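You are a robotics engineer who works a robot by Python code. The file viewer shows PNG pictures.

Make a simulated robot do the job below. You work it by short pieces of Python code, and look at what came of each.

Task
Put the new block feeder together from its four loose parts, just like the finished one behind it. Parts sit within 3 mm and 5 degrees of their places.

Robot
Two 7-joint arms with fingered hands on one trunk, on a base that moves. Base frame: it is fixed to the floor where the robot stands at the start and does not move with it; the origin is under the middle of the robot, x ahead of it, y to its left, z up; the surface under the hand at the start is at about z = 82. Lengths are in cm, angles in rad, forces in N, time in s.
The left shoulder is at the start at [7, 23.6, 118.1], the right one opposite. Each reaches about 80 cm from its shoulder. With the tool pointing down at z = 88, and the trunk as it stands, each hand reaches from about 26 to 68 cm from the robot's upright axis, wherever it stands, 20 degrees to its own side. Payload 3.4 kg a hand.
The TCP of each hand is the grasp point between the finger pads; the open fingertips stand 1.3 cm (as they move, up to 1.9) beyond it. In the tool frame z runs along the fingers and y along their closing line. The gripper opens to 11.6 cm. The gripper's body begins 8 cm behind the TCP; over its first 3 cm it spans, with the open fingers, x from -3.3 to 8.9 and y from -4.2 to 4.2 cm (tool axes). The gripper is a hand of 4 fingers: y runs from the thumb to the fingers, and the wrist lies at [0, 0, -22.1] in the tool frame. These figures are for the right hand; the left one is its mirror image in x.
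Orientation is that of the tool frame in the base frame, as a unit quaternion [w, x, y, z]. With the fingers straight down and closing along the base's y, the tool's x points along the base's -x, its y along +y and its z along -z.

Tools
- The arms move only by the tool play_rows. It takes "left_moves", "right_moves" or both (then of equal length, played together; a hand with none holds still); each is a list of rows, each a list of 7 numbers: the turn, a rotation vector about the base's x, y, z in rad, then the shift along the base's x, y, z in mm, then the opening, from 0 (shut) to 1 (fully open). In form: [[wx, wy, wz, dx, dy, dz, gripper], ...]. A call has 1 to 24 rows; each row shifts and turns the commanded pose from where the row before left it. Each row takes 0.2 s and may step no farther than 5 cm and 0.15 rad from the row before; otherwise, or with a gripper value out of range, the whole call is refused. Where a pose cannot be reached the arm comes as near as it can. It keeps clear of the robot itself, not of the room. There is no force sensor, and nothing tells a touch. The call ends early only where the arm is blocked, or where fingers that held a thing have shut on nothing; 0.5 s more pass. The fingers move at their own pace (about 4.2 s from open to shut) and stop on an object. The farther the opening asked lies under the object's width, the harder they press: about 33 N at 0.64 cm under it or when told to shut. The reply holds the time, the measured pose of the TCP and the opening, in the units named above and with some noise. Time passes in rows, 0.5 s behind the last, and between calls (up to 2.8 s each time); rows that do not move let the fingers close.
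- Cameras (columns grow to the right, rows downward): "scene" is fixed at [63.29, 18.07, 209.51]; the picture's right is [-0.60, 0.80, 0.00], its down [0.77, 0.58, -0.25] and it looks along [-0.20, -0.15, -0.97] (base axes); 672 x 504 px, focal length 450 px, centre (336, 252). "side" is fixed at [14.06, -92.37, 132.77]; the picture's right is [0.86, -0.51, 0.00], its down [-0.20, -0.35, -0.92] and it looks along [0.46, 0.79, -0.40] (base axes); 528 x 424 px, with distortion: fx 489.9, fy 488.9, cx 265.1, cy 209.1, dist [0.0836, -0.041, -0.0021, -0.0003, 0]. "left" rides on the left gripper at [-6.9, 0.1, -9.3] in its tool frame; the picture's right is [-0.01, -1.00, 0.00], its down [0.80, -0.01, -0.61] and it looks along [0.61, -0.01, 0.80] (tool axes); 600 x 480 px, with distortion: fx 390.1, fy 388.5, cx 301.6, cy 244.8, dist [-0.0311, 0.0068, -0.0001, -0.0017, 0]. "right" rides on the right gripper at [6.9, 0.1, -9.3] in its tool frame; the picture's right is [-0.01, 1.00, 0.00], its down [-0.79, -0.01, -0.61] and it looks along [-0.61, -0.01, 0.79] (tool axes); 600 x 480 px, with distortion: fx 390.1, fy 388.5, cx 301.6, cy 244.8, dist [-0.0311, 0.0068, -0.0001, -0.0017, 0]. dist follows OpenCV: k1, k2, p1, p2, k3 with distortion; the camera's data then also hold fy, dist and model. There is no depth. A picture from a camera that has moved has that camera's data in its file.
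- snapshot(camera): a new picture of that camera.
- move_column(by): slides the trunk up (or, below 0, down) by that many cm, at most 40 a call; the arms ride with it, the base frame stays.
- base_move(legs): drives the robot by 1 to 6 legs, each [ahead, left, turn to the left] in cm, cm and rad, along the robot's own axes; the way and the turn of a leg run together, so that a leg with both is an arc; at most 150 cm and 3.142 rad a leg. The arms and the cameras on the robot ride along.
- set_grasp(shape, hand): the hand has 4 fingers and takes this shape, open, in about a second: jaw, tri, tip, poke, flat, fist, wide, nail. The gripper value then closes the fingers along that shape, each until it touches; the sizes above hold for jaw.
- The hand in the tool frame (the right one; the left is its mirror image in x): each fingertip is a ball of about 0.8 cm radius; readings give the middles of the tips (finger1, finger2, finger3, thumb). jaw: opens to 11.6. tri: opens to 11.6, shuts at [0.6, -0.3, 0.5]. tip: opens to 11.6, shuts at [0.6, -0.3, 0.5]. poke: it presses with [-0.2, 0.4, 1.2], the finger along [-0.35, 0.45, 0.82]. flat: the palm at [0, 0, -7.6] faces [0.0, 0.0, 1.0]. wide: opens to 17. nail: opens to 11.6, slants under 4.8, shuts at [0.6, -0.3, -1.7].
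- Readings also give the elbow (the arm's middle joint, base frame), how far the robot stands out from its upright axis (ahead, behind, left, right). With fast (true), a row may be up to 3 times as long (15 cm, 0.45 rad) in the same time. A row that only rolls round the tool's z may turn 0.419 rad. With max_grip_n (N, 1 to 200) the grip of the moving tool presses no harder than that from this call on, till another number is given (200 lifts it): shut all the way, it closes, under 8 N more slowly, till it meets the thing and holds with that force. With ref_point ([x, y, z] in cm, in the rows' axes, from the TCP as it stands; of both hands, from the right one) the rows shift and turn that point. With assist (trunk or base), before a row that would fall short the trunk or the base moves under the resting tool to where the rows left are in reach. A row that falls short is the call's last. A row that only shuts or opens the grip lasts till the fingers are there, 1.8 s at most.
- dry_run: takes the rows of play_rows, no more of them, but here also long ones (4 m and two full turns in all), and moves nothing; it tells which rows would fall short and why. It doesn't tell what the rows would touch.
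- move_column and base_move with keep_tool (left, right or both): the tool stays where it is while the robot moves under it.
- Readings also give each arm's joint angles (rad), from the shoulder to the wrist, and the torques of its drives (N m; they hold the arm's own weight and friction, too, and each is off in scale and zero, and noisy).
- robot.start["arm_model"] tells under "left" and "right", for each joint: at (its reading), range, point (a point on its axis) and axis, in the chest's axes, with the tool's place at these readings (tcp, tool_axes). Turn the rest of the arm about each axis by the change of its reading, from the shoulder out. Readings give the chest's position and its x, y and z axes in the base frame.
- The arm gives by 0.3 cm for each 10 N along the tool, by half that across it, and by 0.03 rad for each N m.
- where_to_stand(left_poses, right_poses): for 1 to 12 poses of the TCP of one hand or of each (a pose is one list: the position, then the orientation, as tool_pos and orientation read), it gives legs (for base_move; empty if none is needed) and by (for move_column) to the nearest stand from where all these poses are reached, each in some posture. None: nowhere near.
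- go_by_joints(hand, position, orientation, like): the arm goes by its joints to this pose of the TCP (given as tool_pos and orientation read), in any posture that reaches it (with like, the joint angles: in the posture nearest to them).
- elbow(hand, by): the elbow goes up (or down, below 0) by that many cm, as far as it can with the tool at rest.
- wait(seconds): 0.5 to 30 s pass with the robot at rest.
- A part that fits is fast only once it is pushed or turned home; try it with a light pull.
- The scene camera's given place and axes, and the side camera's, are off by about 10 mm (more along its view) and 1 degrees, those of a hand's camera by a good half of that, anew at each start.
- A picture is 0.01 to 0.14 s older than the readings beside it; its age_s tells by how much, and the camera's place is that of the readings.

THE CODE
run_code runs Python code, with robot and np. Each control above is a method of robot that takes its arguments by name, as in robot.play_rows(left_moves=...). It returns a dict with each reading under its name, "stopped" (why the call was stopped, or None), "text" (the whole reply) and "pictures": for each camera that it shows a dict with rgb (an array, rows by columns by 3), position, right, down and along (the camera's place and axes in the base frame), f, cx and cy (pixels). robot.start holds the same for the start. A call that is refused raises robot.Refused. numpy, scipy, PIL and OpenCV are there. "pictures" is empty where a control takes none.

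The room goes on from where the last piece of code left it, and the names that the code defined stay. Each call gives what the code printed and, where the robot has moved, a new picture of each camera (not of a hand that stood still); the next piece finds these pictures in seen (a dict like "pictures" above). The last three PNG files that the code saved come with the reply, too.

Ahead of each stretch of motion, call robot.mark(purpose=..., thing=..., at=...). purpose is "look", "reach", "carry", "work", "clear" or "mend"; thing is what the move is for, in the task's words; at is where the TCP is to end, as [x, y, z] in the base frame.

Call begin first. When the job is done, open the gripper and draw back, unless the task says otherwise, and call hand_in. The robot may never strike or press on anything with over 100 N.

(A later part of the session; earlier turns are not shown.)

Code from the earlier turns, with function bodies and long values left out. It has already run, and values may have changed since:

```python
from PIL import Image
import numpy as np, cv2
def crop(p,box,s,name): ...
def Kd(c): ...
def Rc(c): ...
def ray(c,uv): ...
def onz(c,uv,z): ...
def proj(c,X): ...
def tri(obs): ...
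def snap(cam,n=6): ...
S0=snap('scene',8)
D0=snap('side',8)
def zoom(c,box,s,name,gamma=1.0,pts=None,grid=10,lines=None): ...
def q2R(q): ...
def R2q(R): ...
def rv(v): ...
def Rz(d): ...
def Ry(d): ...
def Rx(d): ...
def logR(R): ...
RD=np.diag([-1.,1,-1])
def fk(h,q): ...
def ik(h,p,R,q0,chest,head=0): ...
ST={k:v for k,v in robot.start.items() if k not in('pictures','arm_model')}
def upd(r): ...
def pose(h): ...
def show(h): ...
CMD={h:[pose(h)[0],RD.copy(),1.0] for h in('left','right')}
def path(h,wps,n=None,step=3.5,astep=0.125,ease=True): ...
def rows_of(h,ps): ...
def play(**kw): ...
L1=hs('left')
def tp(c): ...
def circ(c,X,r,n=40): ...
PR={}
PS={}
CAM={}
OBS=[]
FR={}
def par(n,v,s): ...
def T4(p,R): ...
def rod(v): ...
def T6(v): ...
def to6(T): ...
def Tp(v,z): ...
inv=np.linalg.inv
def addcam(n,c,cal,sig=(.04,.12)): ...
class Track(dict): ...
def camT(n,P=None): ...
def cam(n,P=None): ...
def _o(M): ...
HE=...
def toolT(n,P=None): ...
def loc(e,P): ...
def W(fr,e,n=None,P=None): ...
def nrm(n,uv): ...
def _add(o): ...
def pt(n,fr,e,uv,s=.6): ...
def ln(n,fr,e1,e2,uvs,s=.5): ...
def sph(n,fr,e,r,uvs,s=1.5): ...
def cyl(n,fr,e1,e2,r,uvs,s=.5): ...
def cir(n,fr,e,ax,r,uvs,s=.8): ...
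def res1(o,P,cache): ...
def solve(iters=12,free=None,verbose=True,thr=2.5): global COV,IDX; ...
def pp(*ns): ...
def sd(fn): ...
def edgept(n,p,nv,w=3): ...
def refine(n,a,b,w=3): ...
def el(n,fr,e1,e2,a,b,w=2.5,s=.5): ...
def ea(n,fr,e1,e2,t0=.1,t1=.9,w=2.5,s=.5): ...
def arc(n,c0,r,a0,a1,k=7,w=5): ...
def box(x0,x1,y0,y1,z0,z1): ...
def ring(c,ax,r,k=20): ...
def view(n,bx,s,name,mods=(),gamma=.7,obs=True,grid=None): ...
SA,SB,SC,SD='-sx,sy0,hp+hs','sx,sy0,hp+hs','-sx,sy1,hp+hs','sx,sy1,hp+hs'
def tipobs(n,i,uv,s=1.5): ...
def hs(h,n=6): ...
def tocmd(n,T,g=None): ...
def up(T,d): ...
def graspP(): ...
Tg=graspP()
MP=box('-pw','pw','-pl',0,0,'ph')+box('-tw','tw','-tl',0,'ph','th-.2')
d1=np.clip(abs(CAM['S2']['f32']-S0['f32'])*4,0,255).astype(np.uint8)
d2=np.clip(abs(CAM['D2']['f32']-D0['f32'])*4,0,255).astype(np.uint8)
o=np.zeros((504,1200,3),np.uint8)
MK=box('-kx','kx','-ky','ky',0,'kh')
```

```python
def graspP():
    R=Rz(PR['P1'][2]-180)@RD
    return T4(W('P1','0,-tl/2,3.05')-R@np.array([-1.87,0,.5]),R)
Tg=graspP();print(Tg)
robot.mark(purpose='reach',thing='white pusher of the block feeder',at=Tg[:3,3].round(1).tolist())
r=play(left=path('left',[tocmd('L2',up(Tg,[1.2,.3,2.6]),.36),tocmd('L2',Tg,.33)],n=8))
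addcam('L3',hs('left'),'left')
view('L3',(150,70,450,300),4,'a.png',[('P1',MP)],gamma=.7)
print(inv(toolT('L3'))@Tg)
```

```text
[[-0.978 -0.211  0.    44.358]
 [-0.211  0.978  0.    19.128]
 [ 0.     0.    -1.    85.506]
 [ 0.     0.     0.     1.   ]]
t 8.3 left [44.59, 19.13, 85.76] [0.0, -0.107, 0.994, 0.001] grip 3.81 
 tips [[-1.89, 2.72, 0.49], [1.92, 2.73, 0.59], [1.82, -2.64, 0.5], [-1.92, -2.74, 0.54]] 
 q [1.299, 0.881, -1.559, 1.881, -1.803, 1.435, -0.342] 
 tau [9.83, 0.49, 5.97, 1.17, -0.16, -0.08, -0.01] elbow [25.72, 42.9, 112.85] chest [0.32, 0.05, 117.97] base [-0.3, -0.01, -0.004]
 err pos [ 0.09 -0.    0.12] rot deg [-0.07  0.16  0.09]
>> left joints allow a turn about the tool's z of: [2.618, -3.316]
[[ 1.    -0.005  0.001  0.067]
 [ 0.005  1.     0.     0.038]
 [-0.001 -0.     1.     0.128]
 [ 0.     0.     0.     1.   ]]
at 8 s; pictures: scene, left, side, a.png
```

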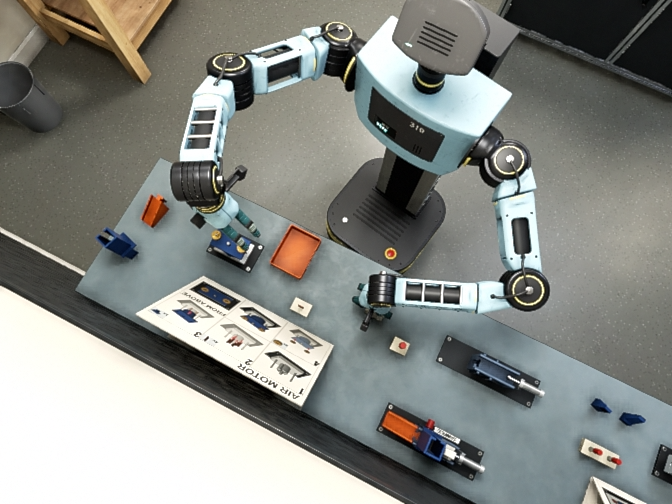

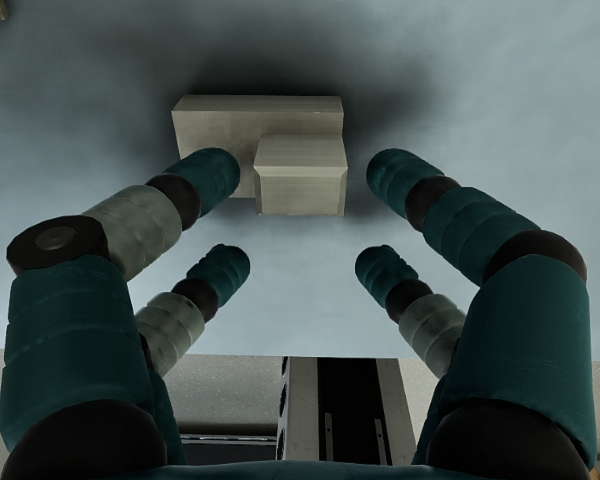

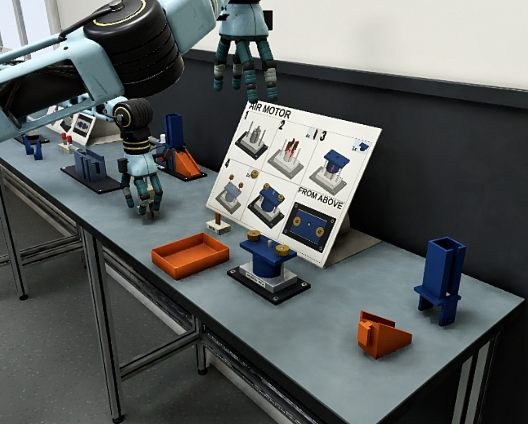

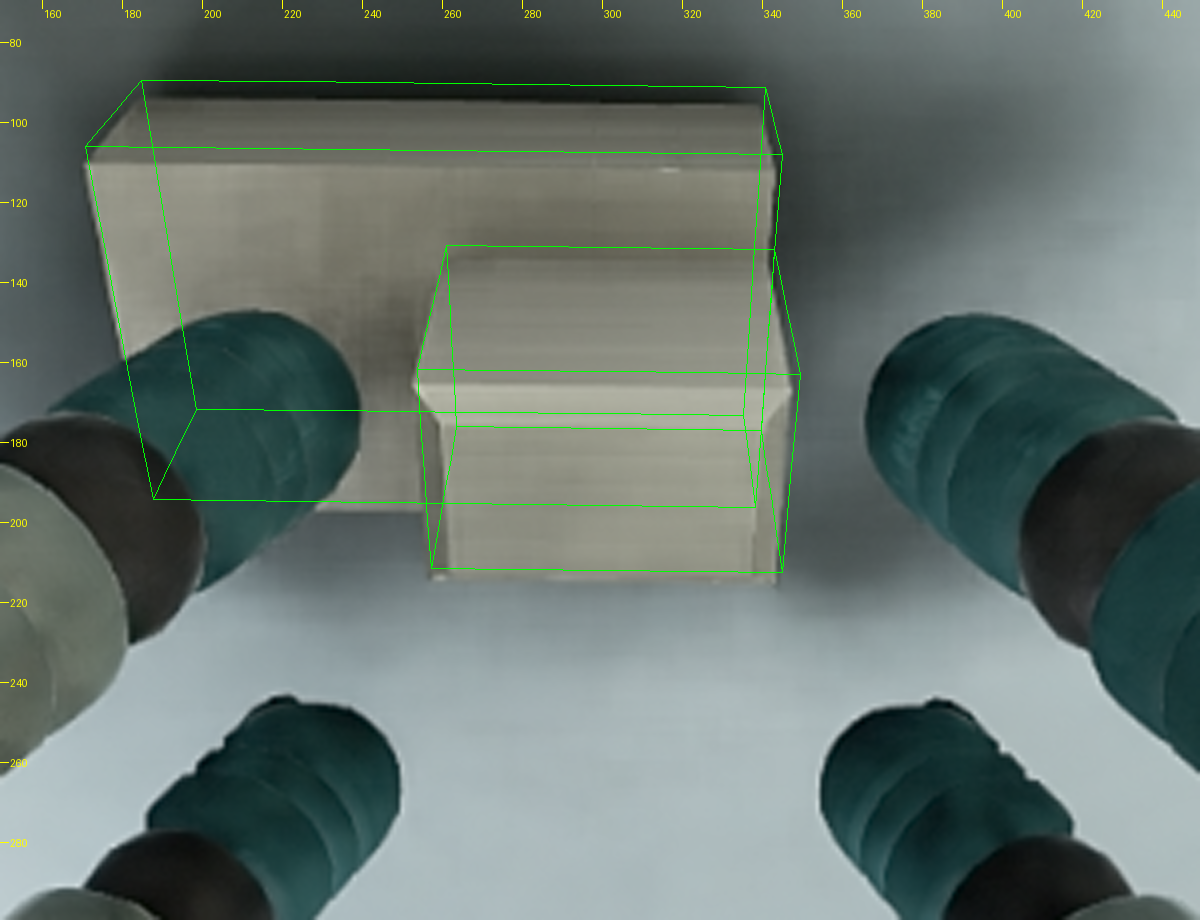

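```python
for e,uv in [('-pw,-pl,ph',(170.5,110.3)),('-pw,0,ph',(343.6,112)),('-tw,-tl,th-.2',(252.3,165)),('-tw,0,th-.2',(347.6,166.3)),('-tw+.2,-tl+.2,th',(259.8,175.5)),('-tw+.2,-.2,th',(339.8,176.3)),('-pw,-pl,pc',(184.5,93.3)),('-pw,0,pc',(340,95.3))]: pt('L3','P1',e,uv,.7)
el('L3','P1','pw,-pl,ph','pw,0,ph',(232,197),(252,197.3))
tipobs('L3',0,arc('L3',(212,174),28,-30,110));tipobs('L3',3,arc('L3',(393,175),28,70,210))
tipobs('L3',1,arc('L3',(228,266),22,-25,85));tipobs('L3',2,arc('L3',(376,267),22,95,205))
solve()
pp('cal_left zt P1 K pl pw ph pc tl tw th n_L1 n_L2 n_L3')
print(sd(lambda P:(inv(toolT('L3',P))@np.r_[W('P1','0,-tl/2,th',None,P),1])[:3]))
Tg=graspP();print(inv(toolT('L3'))@Tg)
for n in('L0','L1','L2','L3'):
    p,R=tp(CAM[n]);print(n,to6(inv(T4(p,R))@CAM[n]['T0']@inv(HE['left'])))
```

```text
cost 83.9 n 292 it 2
cal_left [ 0.169  0.088 -0.918 -0.602 -0.659 -0.07 ] +- [0.042 0.061 0.079 0.148 0.169 0.128]
zt 81.895 +- [0.146]
P1 [ 46.359  18.247 192.118] +- [0.068 0.046 0.245]
K [49.216 31.888 11.282] +- [0.071 0.065 0.301]
pl 5.383 +- [0.033]
pw 1.574 +- [0.013]
ph 1.736 +- [0.087]
pc 0.098 +- [0.092]
tl 2.626 +- [0.019]
tw 0.815 +- [0.012]
th 4.184 +- [0.086]
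n_L1 [-0.033 -0.002  0.002  0.01  -0.088 -0.033] +- [0.035 0.035 0.037 0.091 0.086 0.1  ]
n_L2 [-0.011  0.007  0.001  0.016 -0.043 -0.02 ] +- [0.033 0.034 0.036 0.1   0.094 0.102]
n_L3 [ 0.013 -0.015 -0.015  0.013 -0.014 -0.024] +- [0.034 0.034 0.037 0.107 0.108 0.11 ]
(array([-1.682,  0.07 , -0.443]), array([0.05 , 0.017, 0.118]))
[[ 1.    -0.006  0.001  0.189]
 [ 0.006  1.    -0.     0.08 ]
 [-0.001  0.     1.     0.19 ]
 [ 0.     0.     0.     1.   ]]
L0 [-0.02   0.213  0.125  0.002  0.009 -0.055]
L1 [ 0.005  0.123  0.083  0.017 -0.038  0.042]
L2 [-0.087  0.002  0.151  0.136 -0.12  -0.152]
L3 [ 0.16   0.009  0.126  0.129 -0.038 -0.153]
at 8 s; pictures: none, as the robot has not moved
```

```python
p,R,_=tocmd('L3',Tg)
r=play(left=[(p,R,.33),(p,R,.30),(p,R,0.0)],max_grip_n=20)
addcam('L4',hs('left'),'left')
view('L4',(150,60,450,300),4,'a.png',[('P1',MP)],gamma=.7)
print(inv(toolT('L4'))@Tg)
```

```text
t 11.1 left [44.24, 19.07, 85.51] [-0.001, -0.104, 0.995, 0.001] grip 1.49 
 tips [[-1.89, 1.64, 0.4], [1.93, 0.55, 0.43], [1.94, -0.42, 0.46], [-1.9, -1.95, 0.41]] 
 q [1.293, 0.888, -1.562, 1.888, -1.806, 1.431, -0.347] 
 tau [10.18, 0.83, 6.24, 1.12, -0.11, -0.01, 0.01] elbow [25.47, 42.7, 112.44] chest [0.32, 0.04, 117.97] base [-0.3, -0.01, -0.004]
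 err pos [-0.06 -0.1   0.06] rot deg [-0.06  0.22  0.07]
>> left joints allow a turn about the tool's z of: [2.618, -3.316]
[[ 1.     0.005 -0.002 -0.111]
 [-0.005  1.    -0.    -0.019]
 [ 0.002  0.     1.     0.105]
 [ 0.     0.     0.     1.   ]]
at 11 s; pictures: scene, left, side, a.png
```

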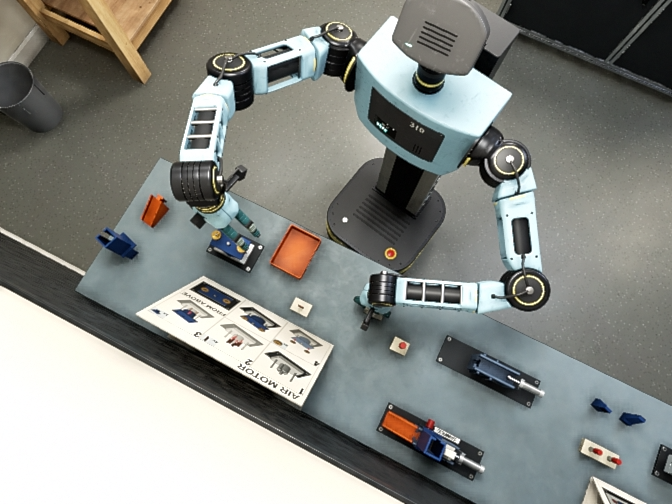

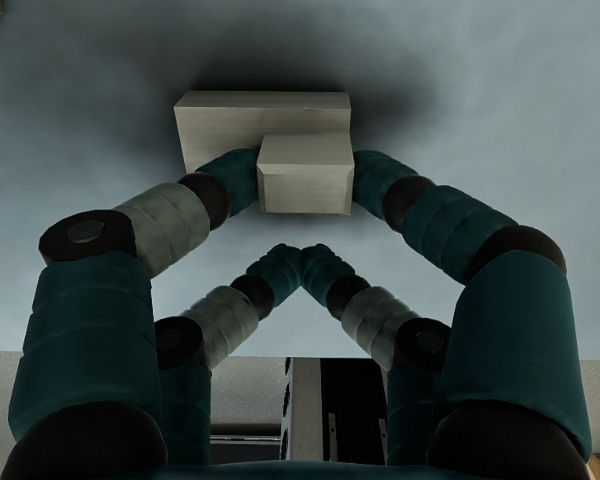

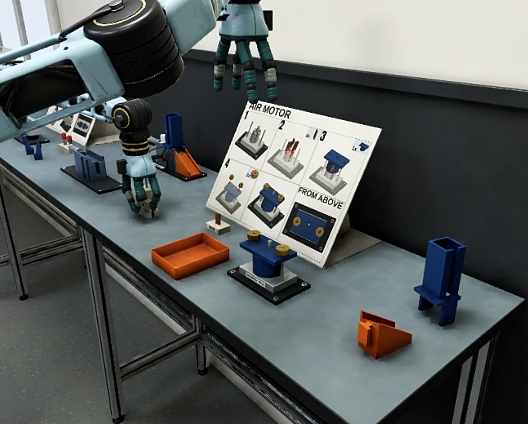

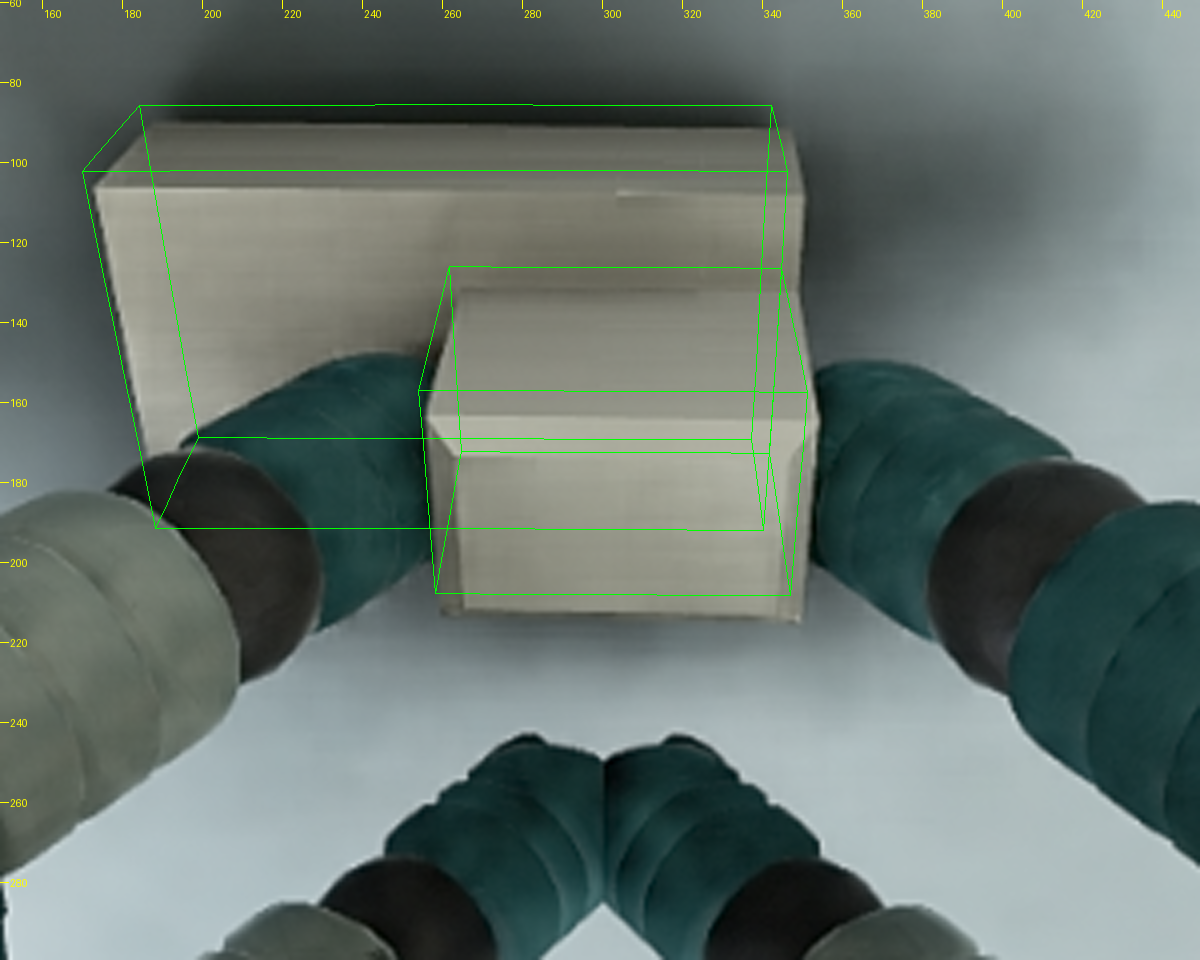

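```python
for k in PS:
    if k.startswith('n_'): PS[k]=np.array([.09]*3+[.15]*3)
addcam.__defaults__=((.09,.15),)
Rp=Rz(PR['F'][2]+180)@RD
def overF(v,u,z,R=None):
    R=Rp if R is None else R
    p=W('F',f'{v},{u},0')-R@np.array([-1.9,0,0]);p[2]=z;return T4(p,R)
print(overF(0,9,91.6)[:3,3],overF(0,5.5,100.5)[:3,3])
robot.mark(purpose='carry',thing='white pusher onto the cylinder rod of the new feeder',at=overF(0,9,91.6)[:3,3].round(1).tolist())
p0,R0c,_=CMD['left']
ps=path('left',[(p0+[0,0,3.5],R0c,0),(p0+[0,3.5,11],Rz(30)@R0c,0),((42.5,37,101.5),Rz(105)@R0c,0),tocmd('L4',overF(0,5.5,100.5),0)],astep=.135)
print(len(ps))
r=play(left=ps)
addcam('L5',hs('left'),'left')
MF=box('-bw','bw',0,'bl','hp','bh')+box('-px','px','py0','py1',0,'hp')
view('L5',(0,0,600,480),2,'a.png',[('F',MF),('G',MF)],gamma=.7)
```

```text
[40.648 58.911 91.6  ] [ 41.326  55.477 100.5  ]
27
t 18.3 left [41.5, 55.48, 100.36] [-0.002, 0.995, 0.096, 0.002] grip 1.5 
 tips [[-1.89, 1.64, 0.4], [1.93, 0.55, 0.43], [1.94, -0.42, 0.46], [-1.9, -1.95, 0.41]] 
 q [1.398, 1.52, -1.244, 1.473, -1.6, 1.716, 1.712] 
 tau [5.98, 1.94, 6.2, 0.34, -0.06, -0.05, 0.01] elbow [11.25, 50.72, 118.48] chest [0.32, 0.18, 118.06] base [-0.3, -0.01, -0.004]
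 err pos [ 0.02 -0.03 -0.04] rot deg [ 0.09 -0.03 -0.16]
>> left joints allow a turn about the tool's z of: [4.712, -1.222]
at 18 s; pictures: scene, left, side, a.png
```

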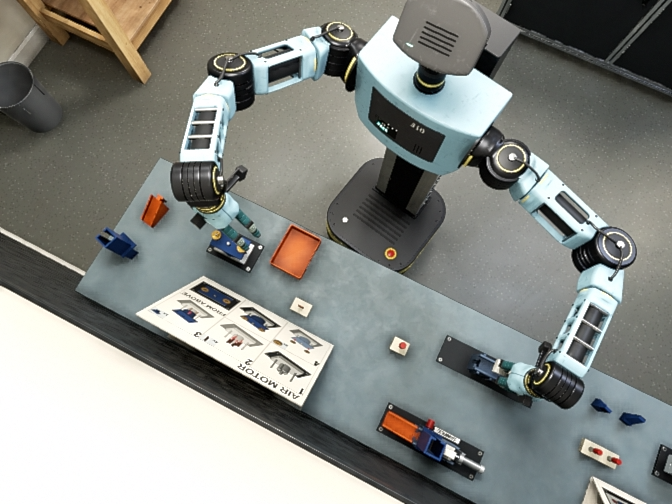

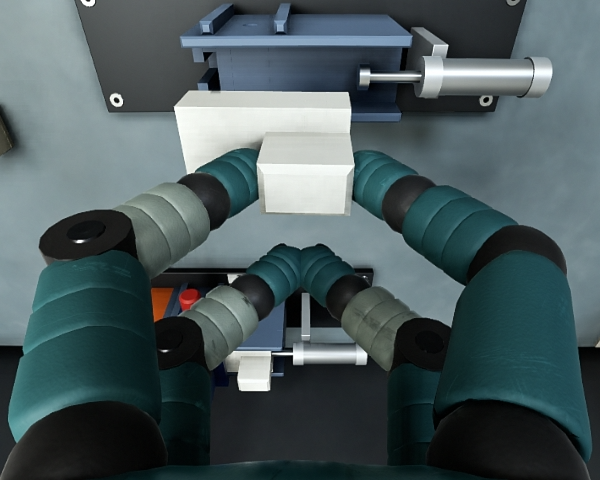

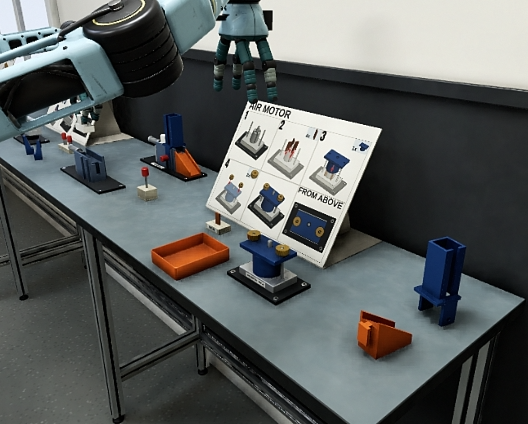

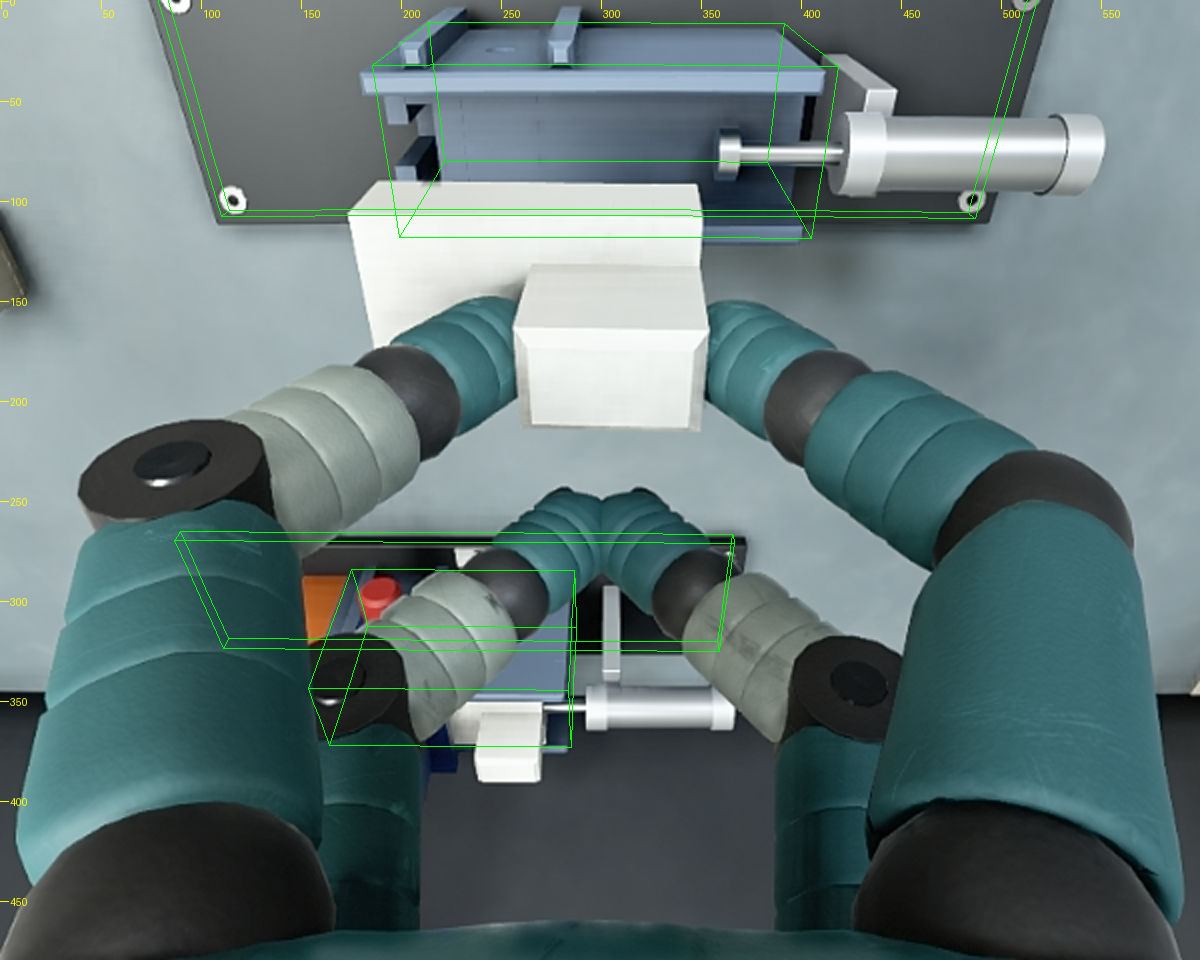

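```python
view('L5',(165,0,305,105),9,'a.png',gamma=.8,obs=False)
view('L5',(335,0,475,130),9,'b.png',gamma=.8,obs=False)
view('L5',(205,260,385,400),7,'c.png',gamma=1,obs=False)
```

```text
at 18 s; pictures: a.png, b.png, c.png
```

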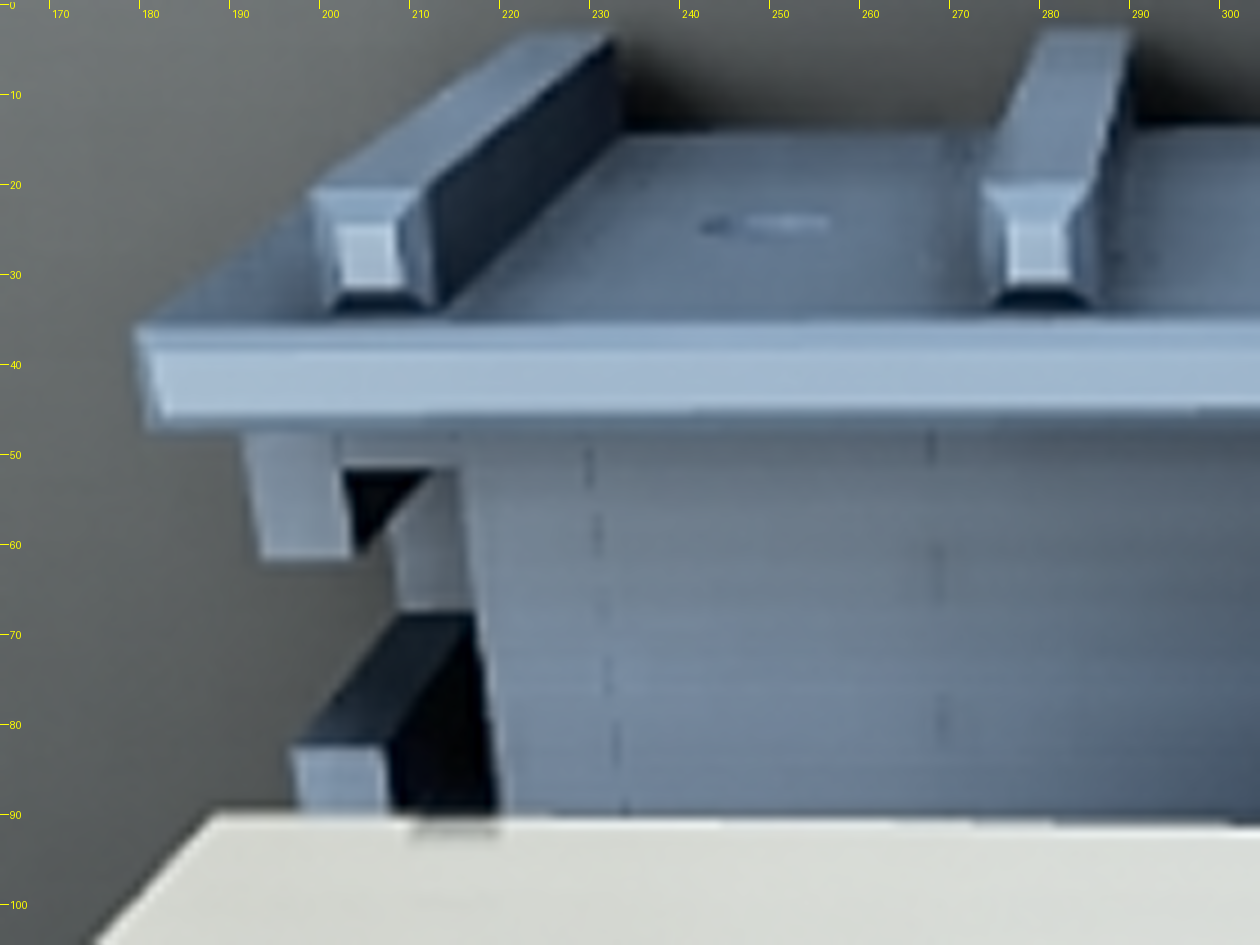

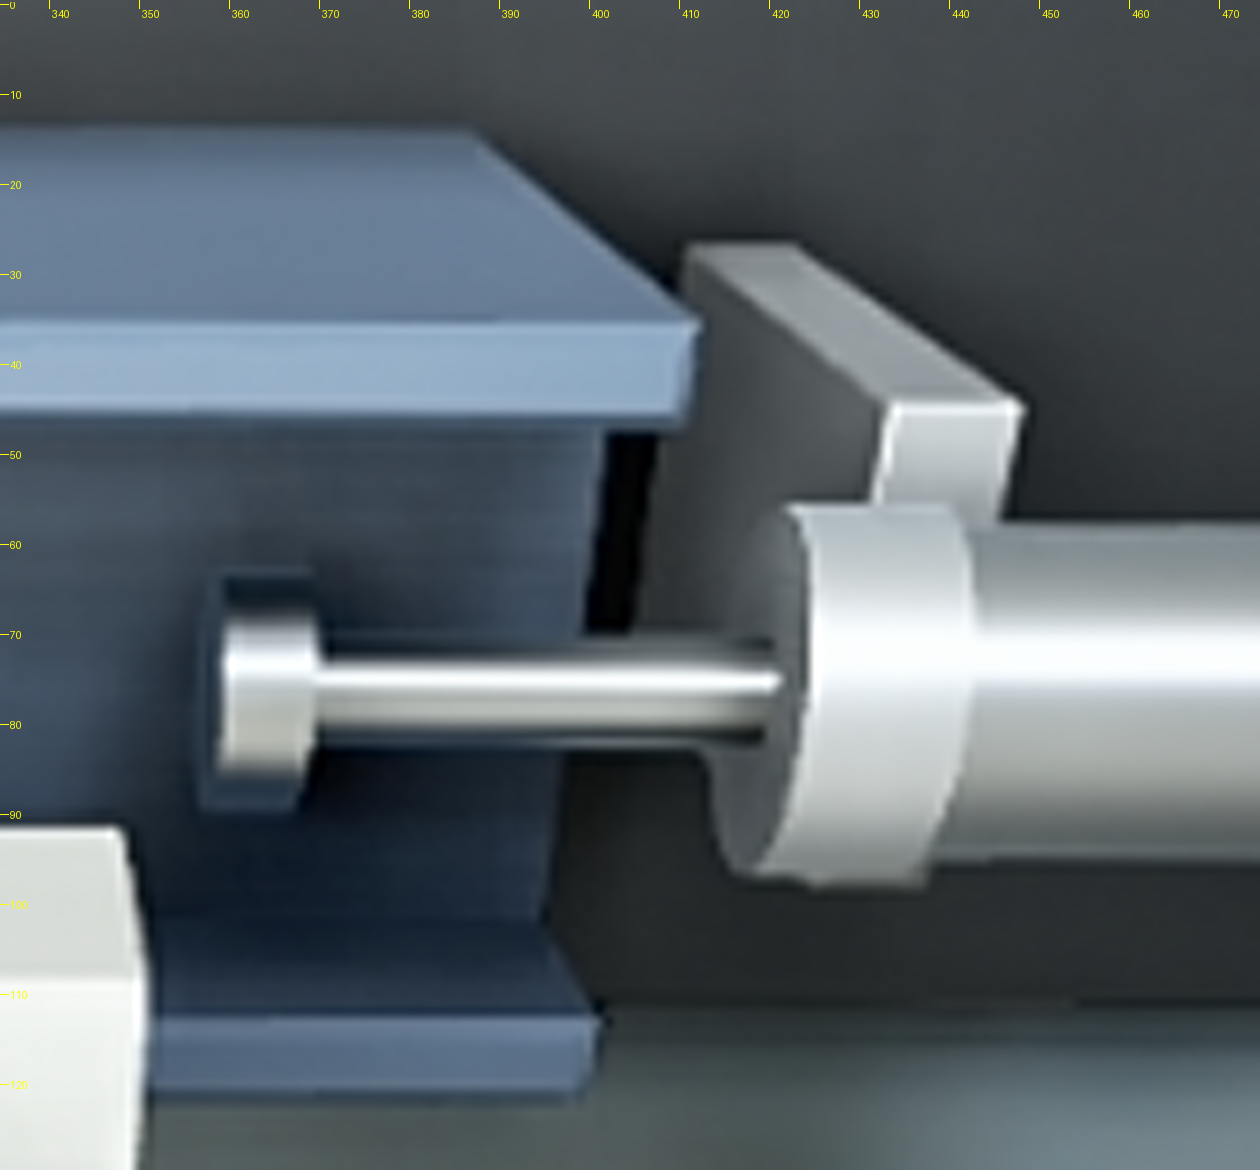

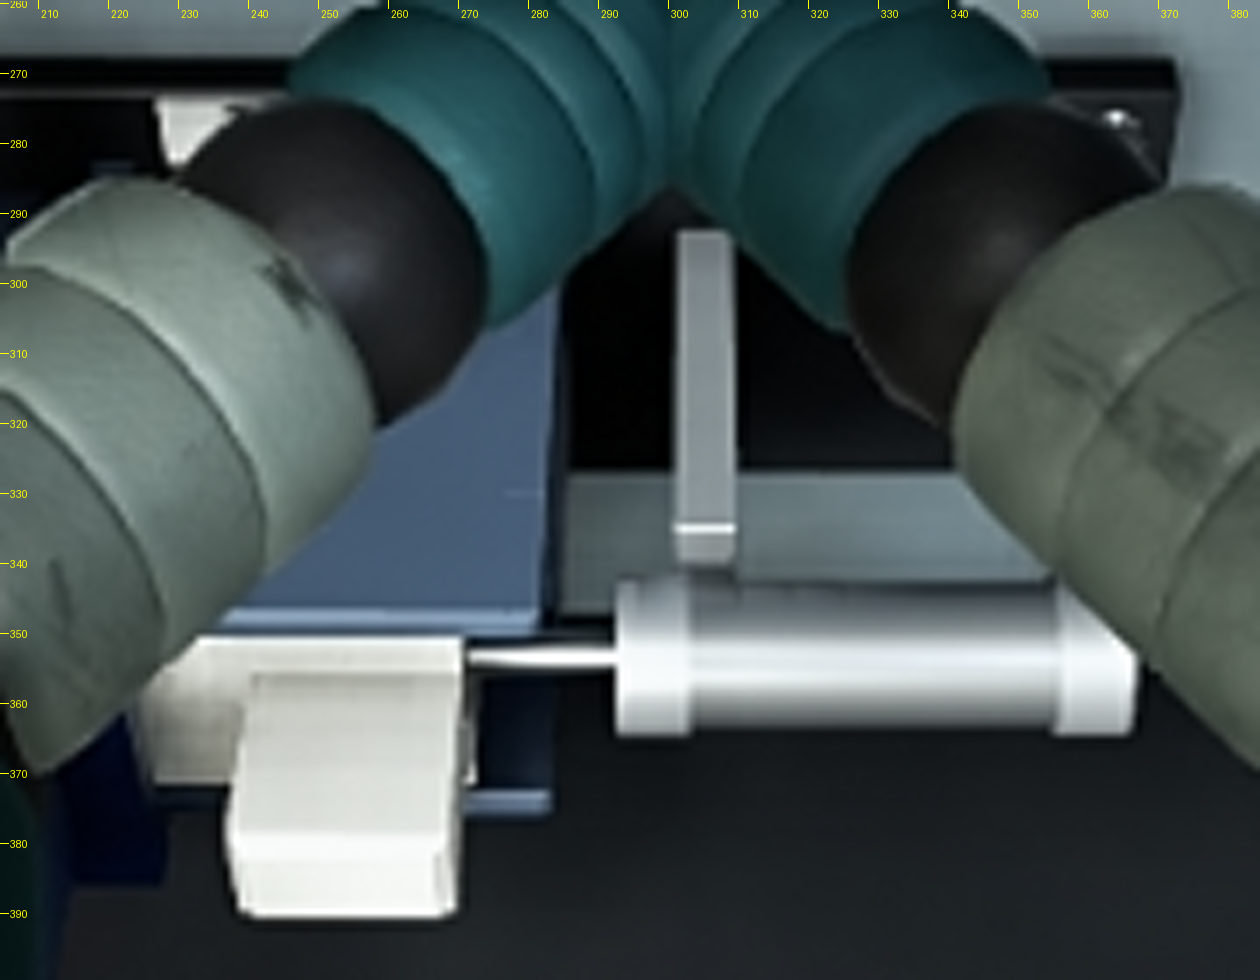

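```python
for k,v,s in [('sn',.55,.2),('s1',.55,.2),('s2',1.2,.3),('sw',1.05,.2),('sb',2.6,.6),('r0',1,.3),('r1',1.55,.3),('r2',4.4,.3),('r3',4.95,.3),('rx',2.7,.2),('rh',7.3,.4),('hy',3,.3),('hz',4.2,.6),('rz',7,.4),('rr',.3,.05),('h0',8.3,.4),('h1',8.8,.4),('hr',.6,.1),('c0',11.6,.5),('c1',12.5,.5),('cr',1,.1),('b0',12.5,.5),('b1',13.3,.5),('bx',1.5,.3),('bz',6,.5),('pu',9.7,.5),('pg',0,.05)]: par(k,v,s)
n='L5'
def blob(n,uv,r=3):
    g=CAM[n]['f32'].mean(2);u,v=int(round(uv[0])),int(round(uv[1]))
    for it in range(3):
        yy,xx=np.mgrid[v-r-1:v+r+2,u-r-1:u+r+2];a=g[yy,xx];m=(xx-uv[0])**2+(yy-uv[1])**2<=(r+.5)**2
        w=np.clip((a[m].max()+a[m].min())/2-a,0,None)*m;uv=((w*xx).sum()/w.sum(),(w*yy).sum()/w.sum())
    return uv
print(blob(n,(115.5,99.5),4),blob(n,(485.5,99.5),4))
pt(n,'F',SB,blob(n,(115.5,99.5),4),.5);pt(n,'F',SD,blob(n,(485.5,99.5),4),.5)
el(n,'F','px,py0,hp','px,py1,hp',(115,111),(170,111));el(n,'F','px,0,hp','px,py1,hp',(410,111),(485,111))
el(n,'F','-bw,0,bh-.1','-bw,bl,bh-.1',(215,35.3),(405,35),w=1.5)
el(n,'F','-bw,0,hp','-bw,bl,hp',(295,13.7),(380,13.5))
el(n,'F','-bw,bl,hp','-bw,bl,bh',(389,15.5),(409,32.3))
el(n,'F','-bw,0,hp','-bw,0,bh',(182,33.7),(197,23.2))
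el(n,'F','-cw,bl,fh','cw,bl,fh',(401.5,50),(399.4,68))
el(n,'F','bw,0,bh-.1','bw,bl,bh-.1',(355,121.5),(395,121.5),s=1)
el(n,'F','cw,0,bh-.1','cw,bl,bh-.1',(355,112.3),(397,112.3),s=1)
el(n,'F','-cw,0,bh-.1','-cw,bl,bh-.1',(183,47.5),(191,47.5),w=1.2,s=1)
for e,uv in [('-sn,0,fh',(193.3,61.8)),('-sn,s1,fh',(203.8,61.7)),('-sw,s1,fh',(202.5,51.5)),('-sw,s2,fh',(215.6,51.4)),('sn,0,fh',(196.7,82.4)),('sn,s1,fh',(207,82.2)),('sn,0,sb',(208.7,67.4)),
 ('-rx,r0,rh-.15',(198.8,20.2)),('-rx,r1,rh-.15',(211.5,20.1)),('-rx,r2,rh-.15',(273.4,19.7)),('-rx,r3,rh-.15',(286,19.6)),('-rx,r0,hp',(223,3.2)),('-rx,r1,hp',(233,3.1)),('-rx,r2,hp',(280.2,2.8)),('-rx,r3,hp',(290.3,2.7)),
 ('-bx,b0,hp',(410.8,26.6)),('-bx,b1,hp',(423,26.6)),('-bx,b0,bz',(433,44.2)),('-bx,b1,bz',(448.3,44.2)),('cw,bl,fh',(394.4,102))]: pt(n,'F',e,uv,.6)
pt(n,'F','-bw,hy,hz',(249.7,24.4),.8)
cyl(n,'F','0,9,rz','0,11,rz','rr',[(402,69.9),(405,83),(380,82.9)],.7)
cyl(n,'F','0,h0,rz','0,h1,rz','hr',[(364,62.7),(362,89.7)],.7)
cyl(n,'F','0,c0,rz','0,c1,rz','cr',[(427,55.4),(430,97.9)],.7)
cir(n,'F','0,h0,rz','0,1,0','hr',[(359.2,70),(359.2,76),(358.7,83)],.6)
cir(n,'F','0,h1,rz','0,1,0','hr',[(369.7,69),(369.3,83),(367.7,89)],.6)
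cir(n,'F','0,c0,rz','0,1,0','cr',[(424.3,62),(424.4,72),(423.6,82),(421.5,92),(413.7,88)],.6)
cir(n,'F','0,c1,rz','0,1,0','cr',[(442.3,62),(441.7,83),(439.4,91)],.7)
# sample
pt(n,'G','-px,py1,0',(372.2,267.8),1);pt(n,'G','-px,py1,hp',(373.3,273),1)
for e,uv in [('-bx,b0,hp',(301.2,292.4)),('-bx,b1,hp',(308.9,292.4)),('-bx,b0,bz',(300.8,334.2)),('-bx,b1,bz',(309.6,334.2)),('bw,bl,bh-.05',(283,375.7))]: pt(n,'G',e,uv,.6)
el(n,'G','-bw,bl,hp','-bw,bl,bh',(283.3,308),(281.6,344));el(n,'G','-bw,0,bh-.1','-bw,bl,bh-.1',(242,346.4),(278,346.4),w=1.5)
el(n,'G','px,0,hp','px,py1,hp',(312,326.6),(338,326.7))
cyl(n,'G','0,c0,rz','0,c1,rz','cr',[(297,342.3),(297,364.5)],.6);cir(n,'G','0,c0,rz','0,1,0','cr',[(292.5,348),(292.4,359)],.5)
el(n,'G','-tw+pg,pu,fh+ph','-tw+pg,pu,fh+th',(270.6,358),(270,377),w=1)
el(n,'G','-tw+pg,pu-tl,fh+ph','-tw+pg,pu-tl,fh+th',(240,358),(237.2,377),w=1.2)
pt(n,'G','tw-.2+pg,pu-tl+.2,fh+th',(240.5,390.6),1);pt(n,'G','-pw+pg,pu,fh+ph',(270.9,350.3),.6);pt(n,'G','pw+pg,pu,fh+ph',(272.6,371.5),.6)
# held pusher
par('PH',to6(inv(toolT('L4'))@FR['P1'](PR,None)@T4([0,0,0],Rx(180)))*[1,1,1,0,0,0],[1,1,1,3,3,3])
FR['PH']=lambda P,n:toolT(n,P)@T6(P['PH'])@T4([0,0,0],Rx(180))
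print(to6(inv(toolT('L4'))@FR['P1'](PR,None)@T4([0,0,0],Rx(180))))
for m in('L4','L5'):
  for e,uv in [('-pw,-pl,ph',(172.8,106)),('-pw,0,ph',(350.8,108.3)),('-tw,-tl,th-.2',(255.8,163)),('-tw,0,th-.2',(354.5,164.2))]: pt(m,'PH',e,uv,1.5)
solve()
def pedges(m):
    ea(m,'PH','-pw,-pl,pc','-pw,0,pc');ea(m,'PH','-pw,-pl,0','-pw,-pl,ph',.2,.9);ea(m,'PH','-pw,0,0','-pw,0,ph',.2,.9);ea(m,'PH','-pw,-pl,ph','pw,-pl,ph',.05,.6);ea(m,'PH','-pw,0,ph','pw,0,ph',.03,.22)
    ea(m,'PH','-pw,-pl,ph','-pw,0,ph');ea(m,'PH','-tw,-tl,th-.2','-tw,0,th-.2');ea(m,'PH','-tw,0,ph','-tw,0,th',.1,.6);ea(m,'PH','-tw,-tl,th-.2','tw,-tl,th-.2');ea(m,'PH','-tw,0,th-.2','tw,0,th-.2');ea(m,'PH','tw,-tl,th-.2','tw,0,th-.2')
pedges('L5');pedges('L4')
def fobs(name,fn,s): 
    OBS[:]=[o for o in OBS if not(o['k']=='f' and o['e']==name)];OBS.append(dict(k='f',n='-',fr='-',e=name,fn=fn,s=s))
fobs('ontable',lambda P:[W('PH',e,'L4',P)[2]-P['zt'] for e in('-pw,0,0','pw,0,0','0,-pl,0')],.04)
solve()
pp('cal_left zt F G PH pl pw ph pc tl tw th bw bl bh cw fh sn s1 s2 sw sb r0 r1 r2 r3 rx rh hy hz rz rr h0 h1 hr c0 pu hp n_L3 n_L4 n_L5')
MF=box('-bw','-cw',0,'bl','hp','bh')+box('cw','bw',0,'bl','fh','bh')+box('-px','px','py0','py1',0,'hp')+box('-rx','-bw','r0','r1','hp','rh')+box('-rx','-bw','r2','r3','hp','rh')+box('-sw','sw','s1','s2','fh','fh')+box('-sn','sn',0,'s1','sb','fh')+ring('0,h0,rz',1,'hr')+ring('0,h1,rz',1,'hr')+ring('0,c0,rz',1,'cr')+ring('-bw,hy,hz',0,'.38')
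view('L5',(150,0,470,230),4,'a.png',[('F',MF),('PH',MP)],gamma=.8)
FR['GP']=lambda P,n:FR['G'](P,n)@T4([P['pg'],P['pu'],P['fh']],np.eye(3))
view('L5',(140,250,390,400),5,'b.png',[('G',MF),('GP',MP)],gamma=.8)
print(sd(lambda P:to6(inv(FR['F'](P,None))@FR['PH'](P,'L5'))))
```

```text
(np.float64(116.09313769729548), np.float64(99.89196931843783)) (np.float64(485.705358166753), np.float64(99.42487445970923))
[-1.992 -1.324  3.652  0.015 -0.086 -0.26 ]
cost 108.5 n 429 it 7
cost 128.1 n 476 it 3
cal_left [ 0.183  0.118 -0.916 -0.457 -0.711 -0.122] +- [0.036 0.058 0.077 0.121 0.138 0.114]
zt 82.109 +- [0.122]
F [40.631 49.468 11.303] +- [0.068 0.08  0.164]
G [65.028 47.211 11.347] +- [0.101 0.092 0.225]
PH [-1.948 -1.467  3.322  1.223 -0.087 -0.102] +- [0.04  0.018 0.114 0.185 0.253 0.184]
pl 5.356 +- [0.029]
pw 1.553 +- [0.011]
ph 1.724 +- [0.058]
pc 0.081 +- [0.065]
tl 2.621 +- [0.016]
tw 0.781 +- [0.007]
th 4.126 +- [0.057]
bw 2.088 +- [0.014]
bl 10.976 +- [0.047]
bh 7.938 +- [0.061]
cw 1.616 +- [0.021]
fh 6.102 +- [0.067]
sn 0.532 +- [0.014]
s1 0.554 +- [0.026]
s2 1.244 +- [0.036]
sw 1.038 +- [0.022]
sb 2.789 +- [0.139]
r0 0.93 +- [0.035]
r1 1.533 +- [0.034]
r2 4.432 +- [0.034]
r3 5.032 +- [0.035]
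rx 2.685 +- [0.021]
rh 7.636 +- [0.124]
hy 2.954 +- [0.054]
hz 4.608 +- [0.249]
rz 6.998 +- [0.065]
rr 0.312 +- [0.021]
h0 8.653 +- [0.039]
h1 9.186 +- [0.041]
hr 0.649 +- [0.027]
c0 11.857 +- [0.047]
pu 10.006 +- [0.047]
hp 0.688 +- [0.053]
n_L3 [ 0.009 -0.011 -0.133  0.029 -0.033 -0.032] +- [0.061 0.058 0.061 0.132 0.135 0.132]
n_L4 [ 0.001 -0.046  0.059  0.019 -0.058 -0.046] +- [0.09  0.079 0.071 0.148 0.147 0.148]
n_L5 [ 0.008 -0.057  0.057  0.06  -0.052  0.091] +- [0.082 0.074 0.072 0.114 0.121 0.116]
(array([-0.011,  7.318, 14.906,  1.554, -0.133, -0.283]), array([0.034, 0.033, 0.079, 0.194, 0.253, 0.14 ]))
at 18 s; pictures: a.png, b.png
```

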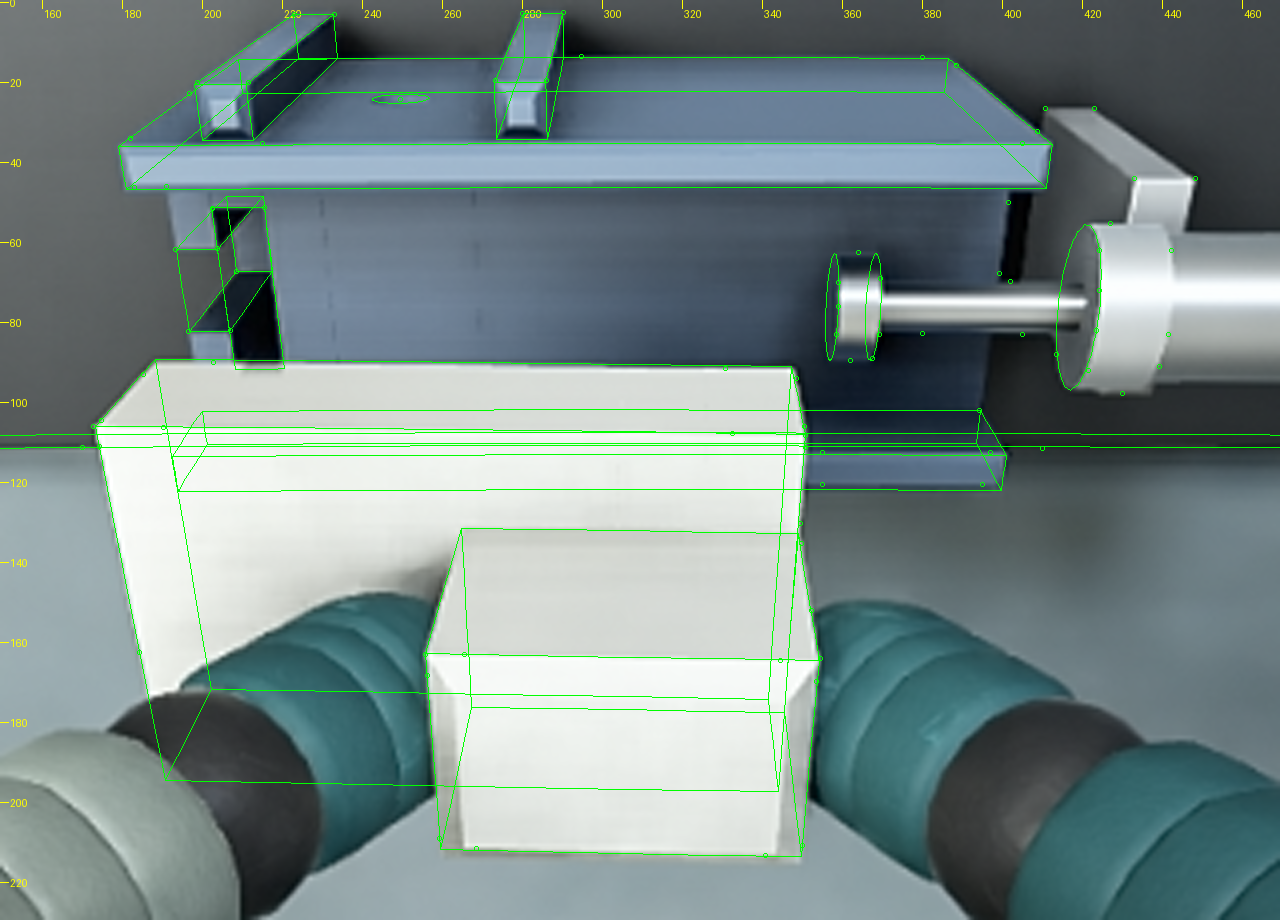

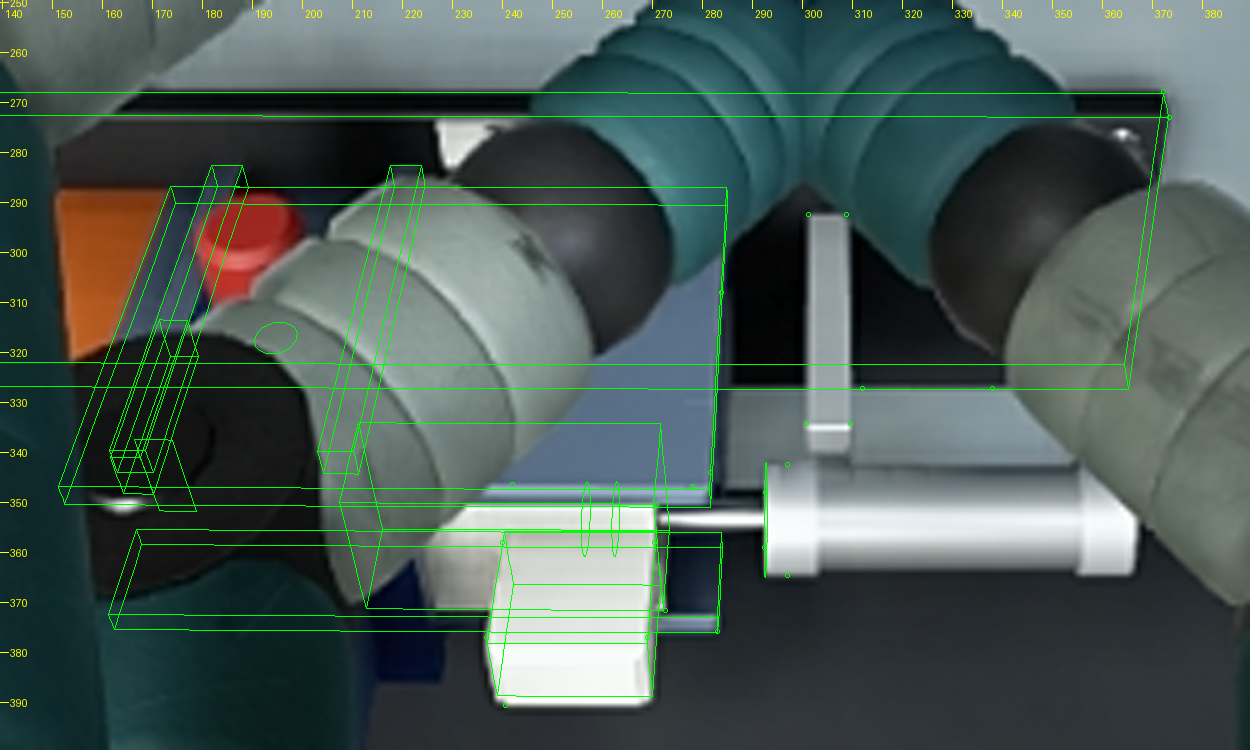

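```python
fobs('ontable',lambda P:[W('PH','0,-pl,0','L4',P)[2]-P['zt']-.02],.05)
for o in OBS:
    if o['n']=='L5' and o['fr']=='PH' and o['e']==('tw,-tl,th-.2','tw,0,th-.2'): o['e']=('tw-.2,-tl,th','tw-.2,0,th')
solve();pp('PH pw cw pu fh bh zt')
def place(n,fr,Tf):
    """true tool pose that puts the held part fr at Tf in the feeder frame"""
    return FR['F'](PR,None)@Tf@inv(FR[fr](PR,n))@toolT(n)
def rel(fr,n): 
    a,b=sd(lambda P:to6(inv(FR['F'](P,None))@FR[fr](P,n)));print('in feeder frame',fr,n,a,'+-',b);return a
rel('PH','L5')
Tt=place('L5','PH',T4([0,PR['pu'],PR['bh']+.5],np.eye(3)));print(Tt)
r=play(left=path('left',[tocmd('L5',up(Tt,1.5),0),tocmd('L5',Tt,0)],n=6))
addcam('L6',hs('left'),'left');rel('PH','L6')
view('L6',(0,20,500,260),2.6,'a.png',[('F',MF),('PH',MP)],gamma=.8)
```

```text
cost 129.2 n 474 it 4
  big L4 PH ('tw,-tl,th-.2', 'tw,0,th-.2') [-1.3 -1.4]
PH [-1.951 -1.472  3.294  1.407 -0.126 -0.164] +- [0.04  0.018 0.114 0.194 0.257 0.186]
pw 1.557 +- [0.011]
cw 1.617 +- [0.021]
pu 10.008 +- [0.047]
fh 6.11 +- [0.067]
bh 7.945 +- [0.061]
zt 82.08 +- [0.122]
in feeder frame PH L5 [-0.017  7.32  14.951  1.723 -0.079 -0.222] +- [0.034 0.033 0.081 0.201 0.256 0.142]
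[[ 0.981  0.193  0.007 40.839]
 [ 0.193 -0.981 -0.024 58.295]
 [ 0.002  0.025 -1.    93.859]
 [ 0.     0.     0.     1.   ]]
t 20.0 left [40.79, 58.03, 93.76] [0.013, 0.995, 0.099, 0.002] grip 1.53 
 tips [[-1.96, 1.6, 0.38], [1.93, 0.55, 0.43], [1.94, -0.42, 0.46], [-1.9, -1.95, 0.41]] 
 q [1.274, 1.532, -1.314, 1.374, -1.548, 1.522, 1.609] 
 tau [5.86, 3.63, 6.25, 0.11, -0.05, -0.04, 0.04] elbow [11.16, 50.48, 117.71] chest [0.31, 0.19, 118.06] base [-0.3, -0.01, -0.004]
 err pos [-0.17 -0.23 -0.17] rot deg [ 0.08  0.07 -0.04]
>> left joints allow a turn about the tool's z of: [4.538, -1.396]
in feeder frame PH L6 [-0.217  9.911  8.496 -0.077  0.051  0.305] +- [0.09  0.079 0.058 0.194 0.258 0.18 ]
at 20 s; pictures: scene, left, side, a.png
```

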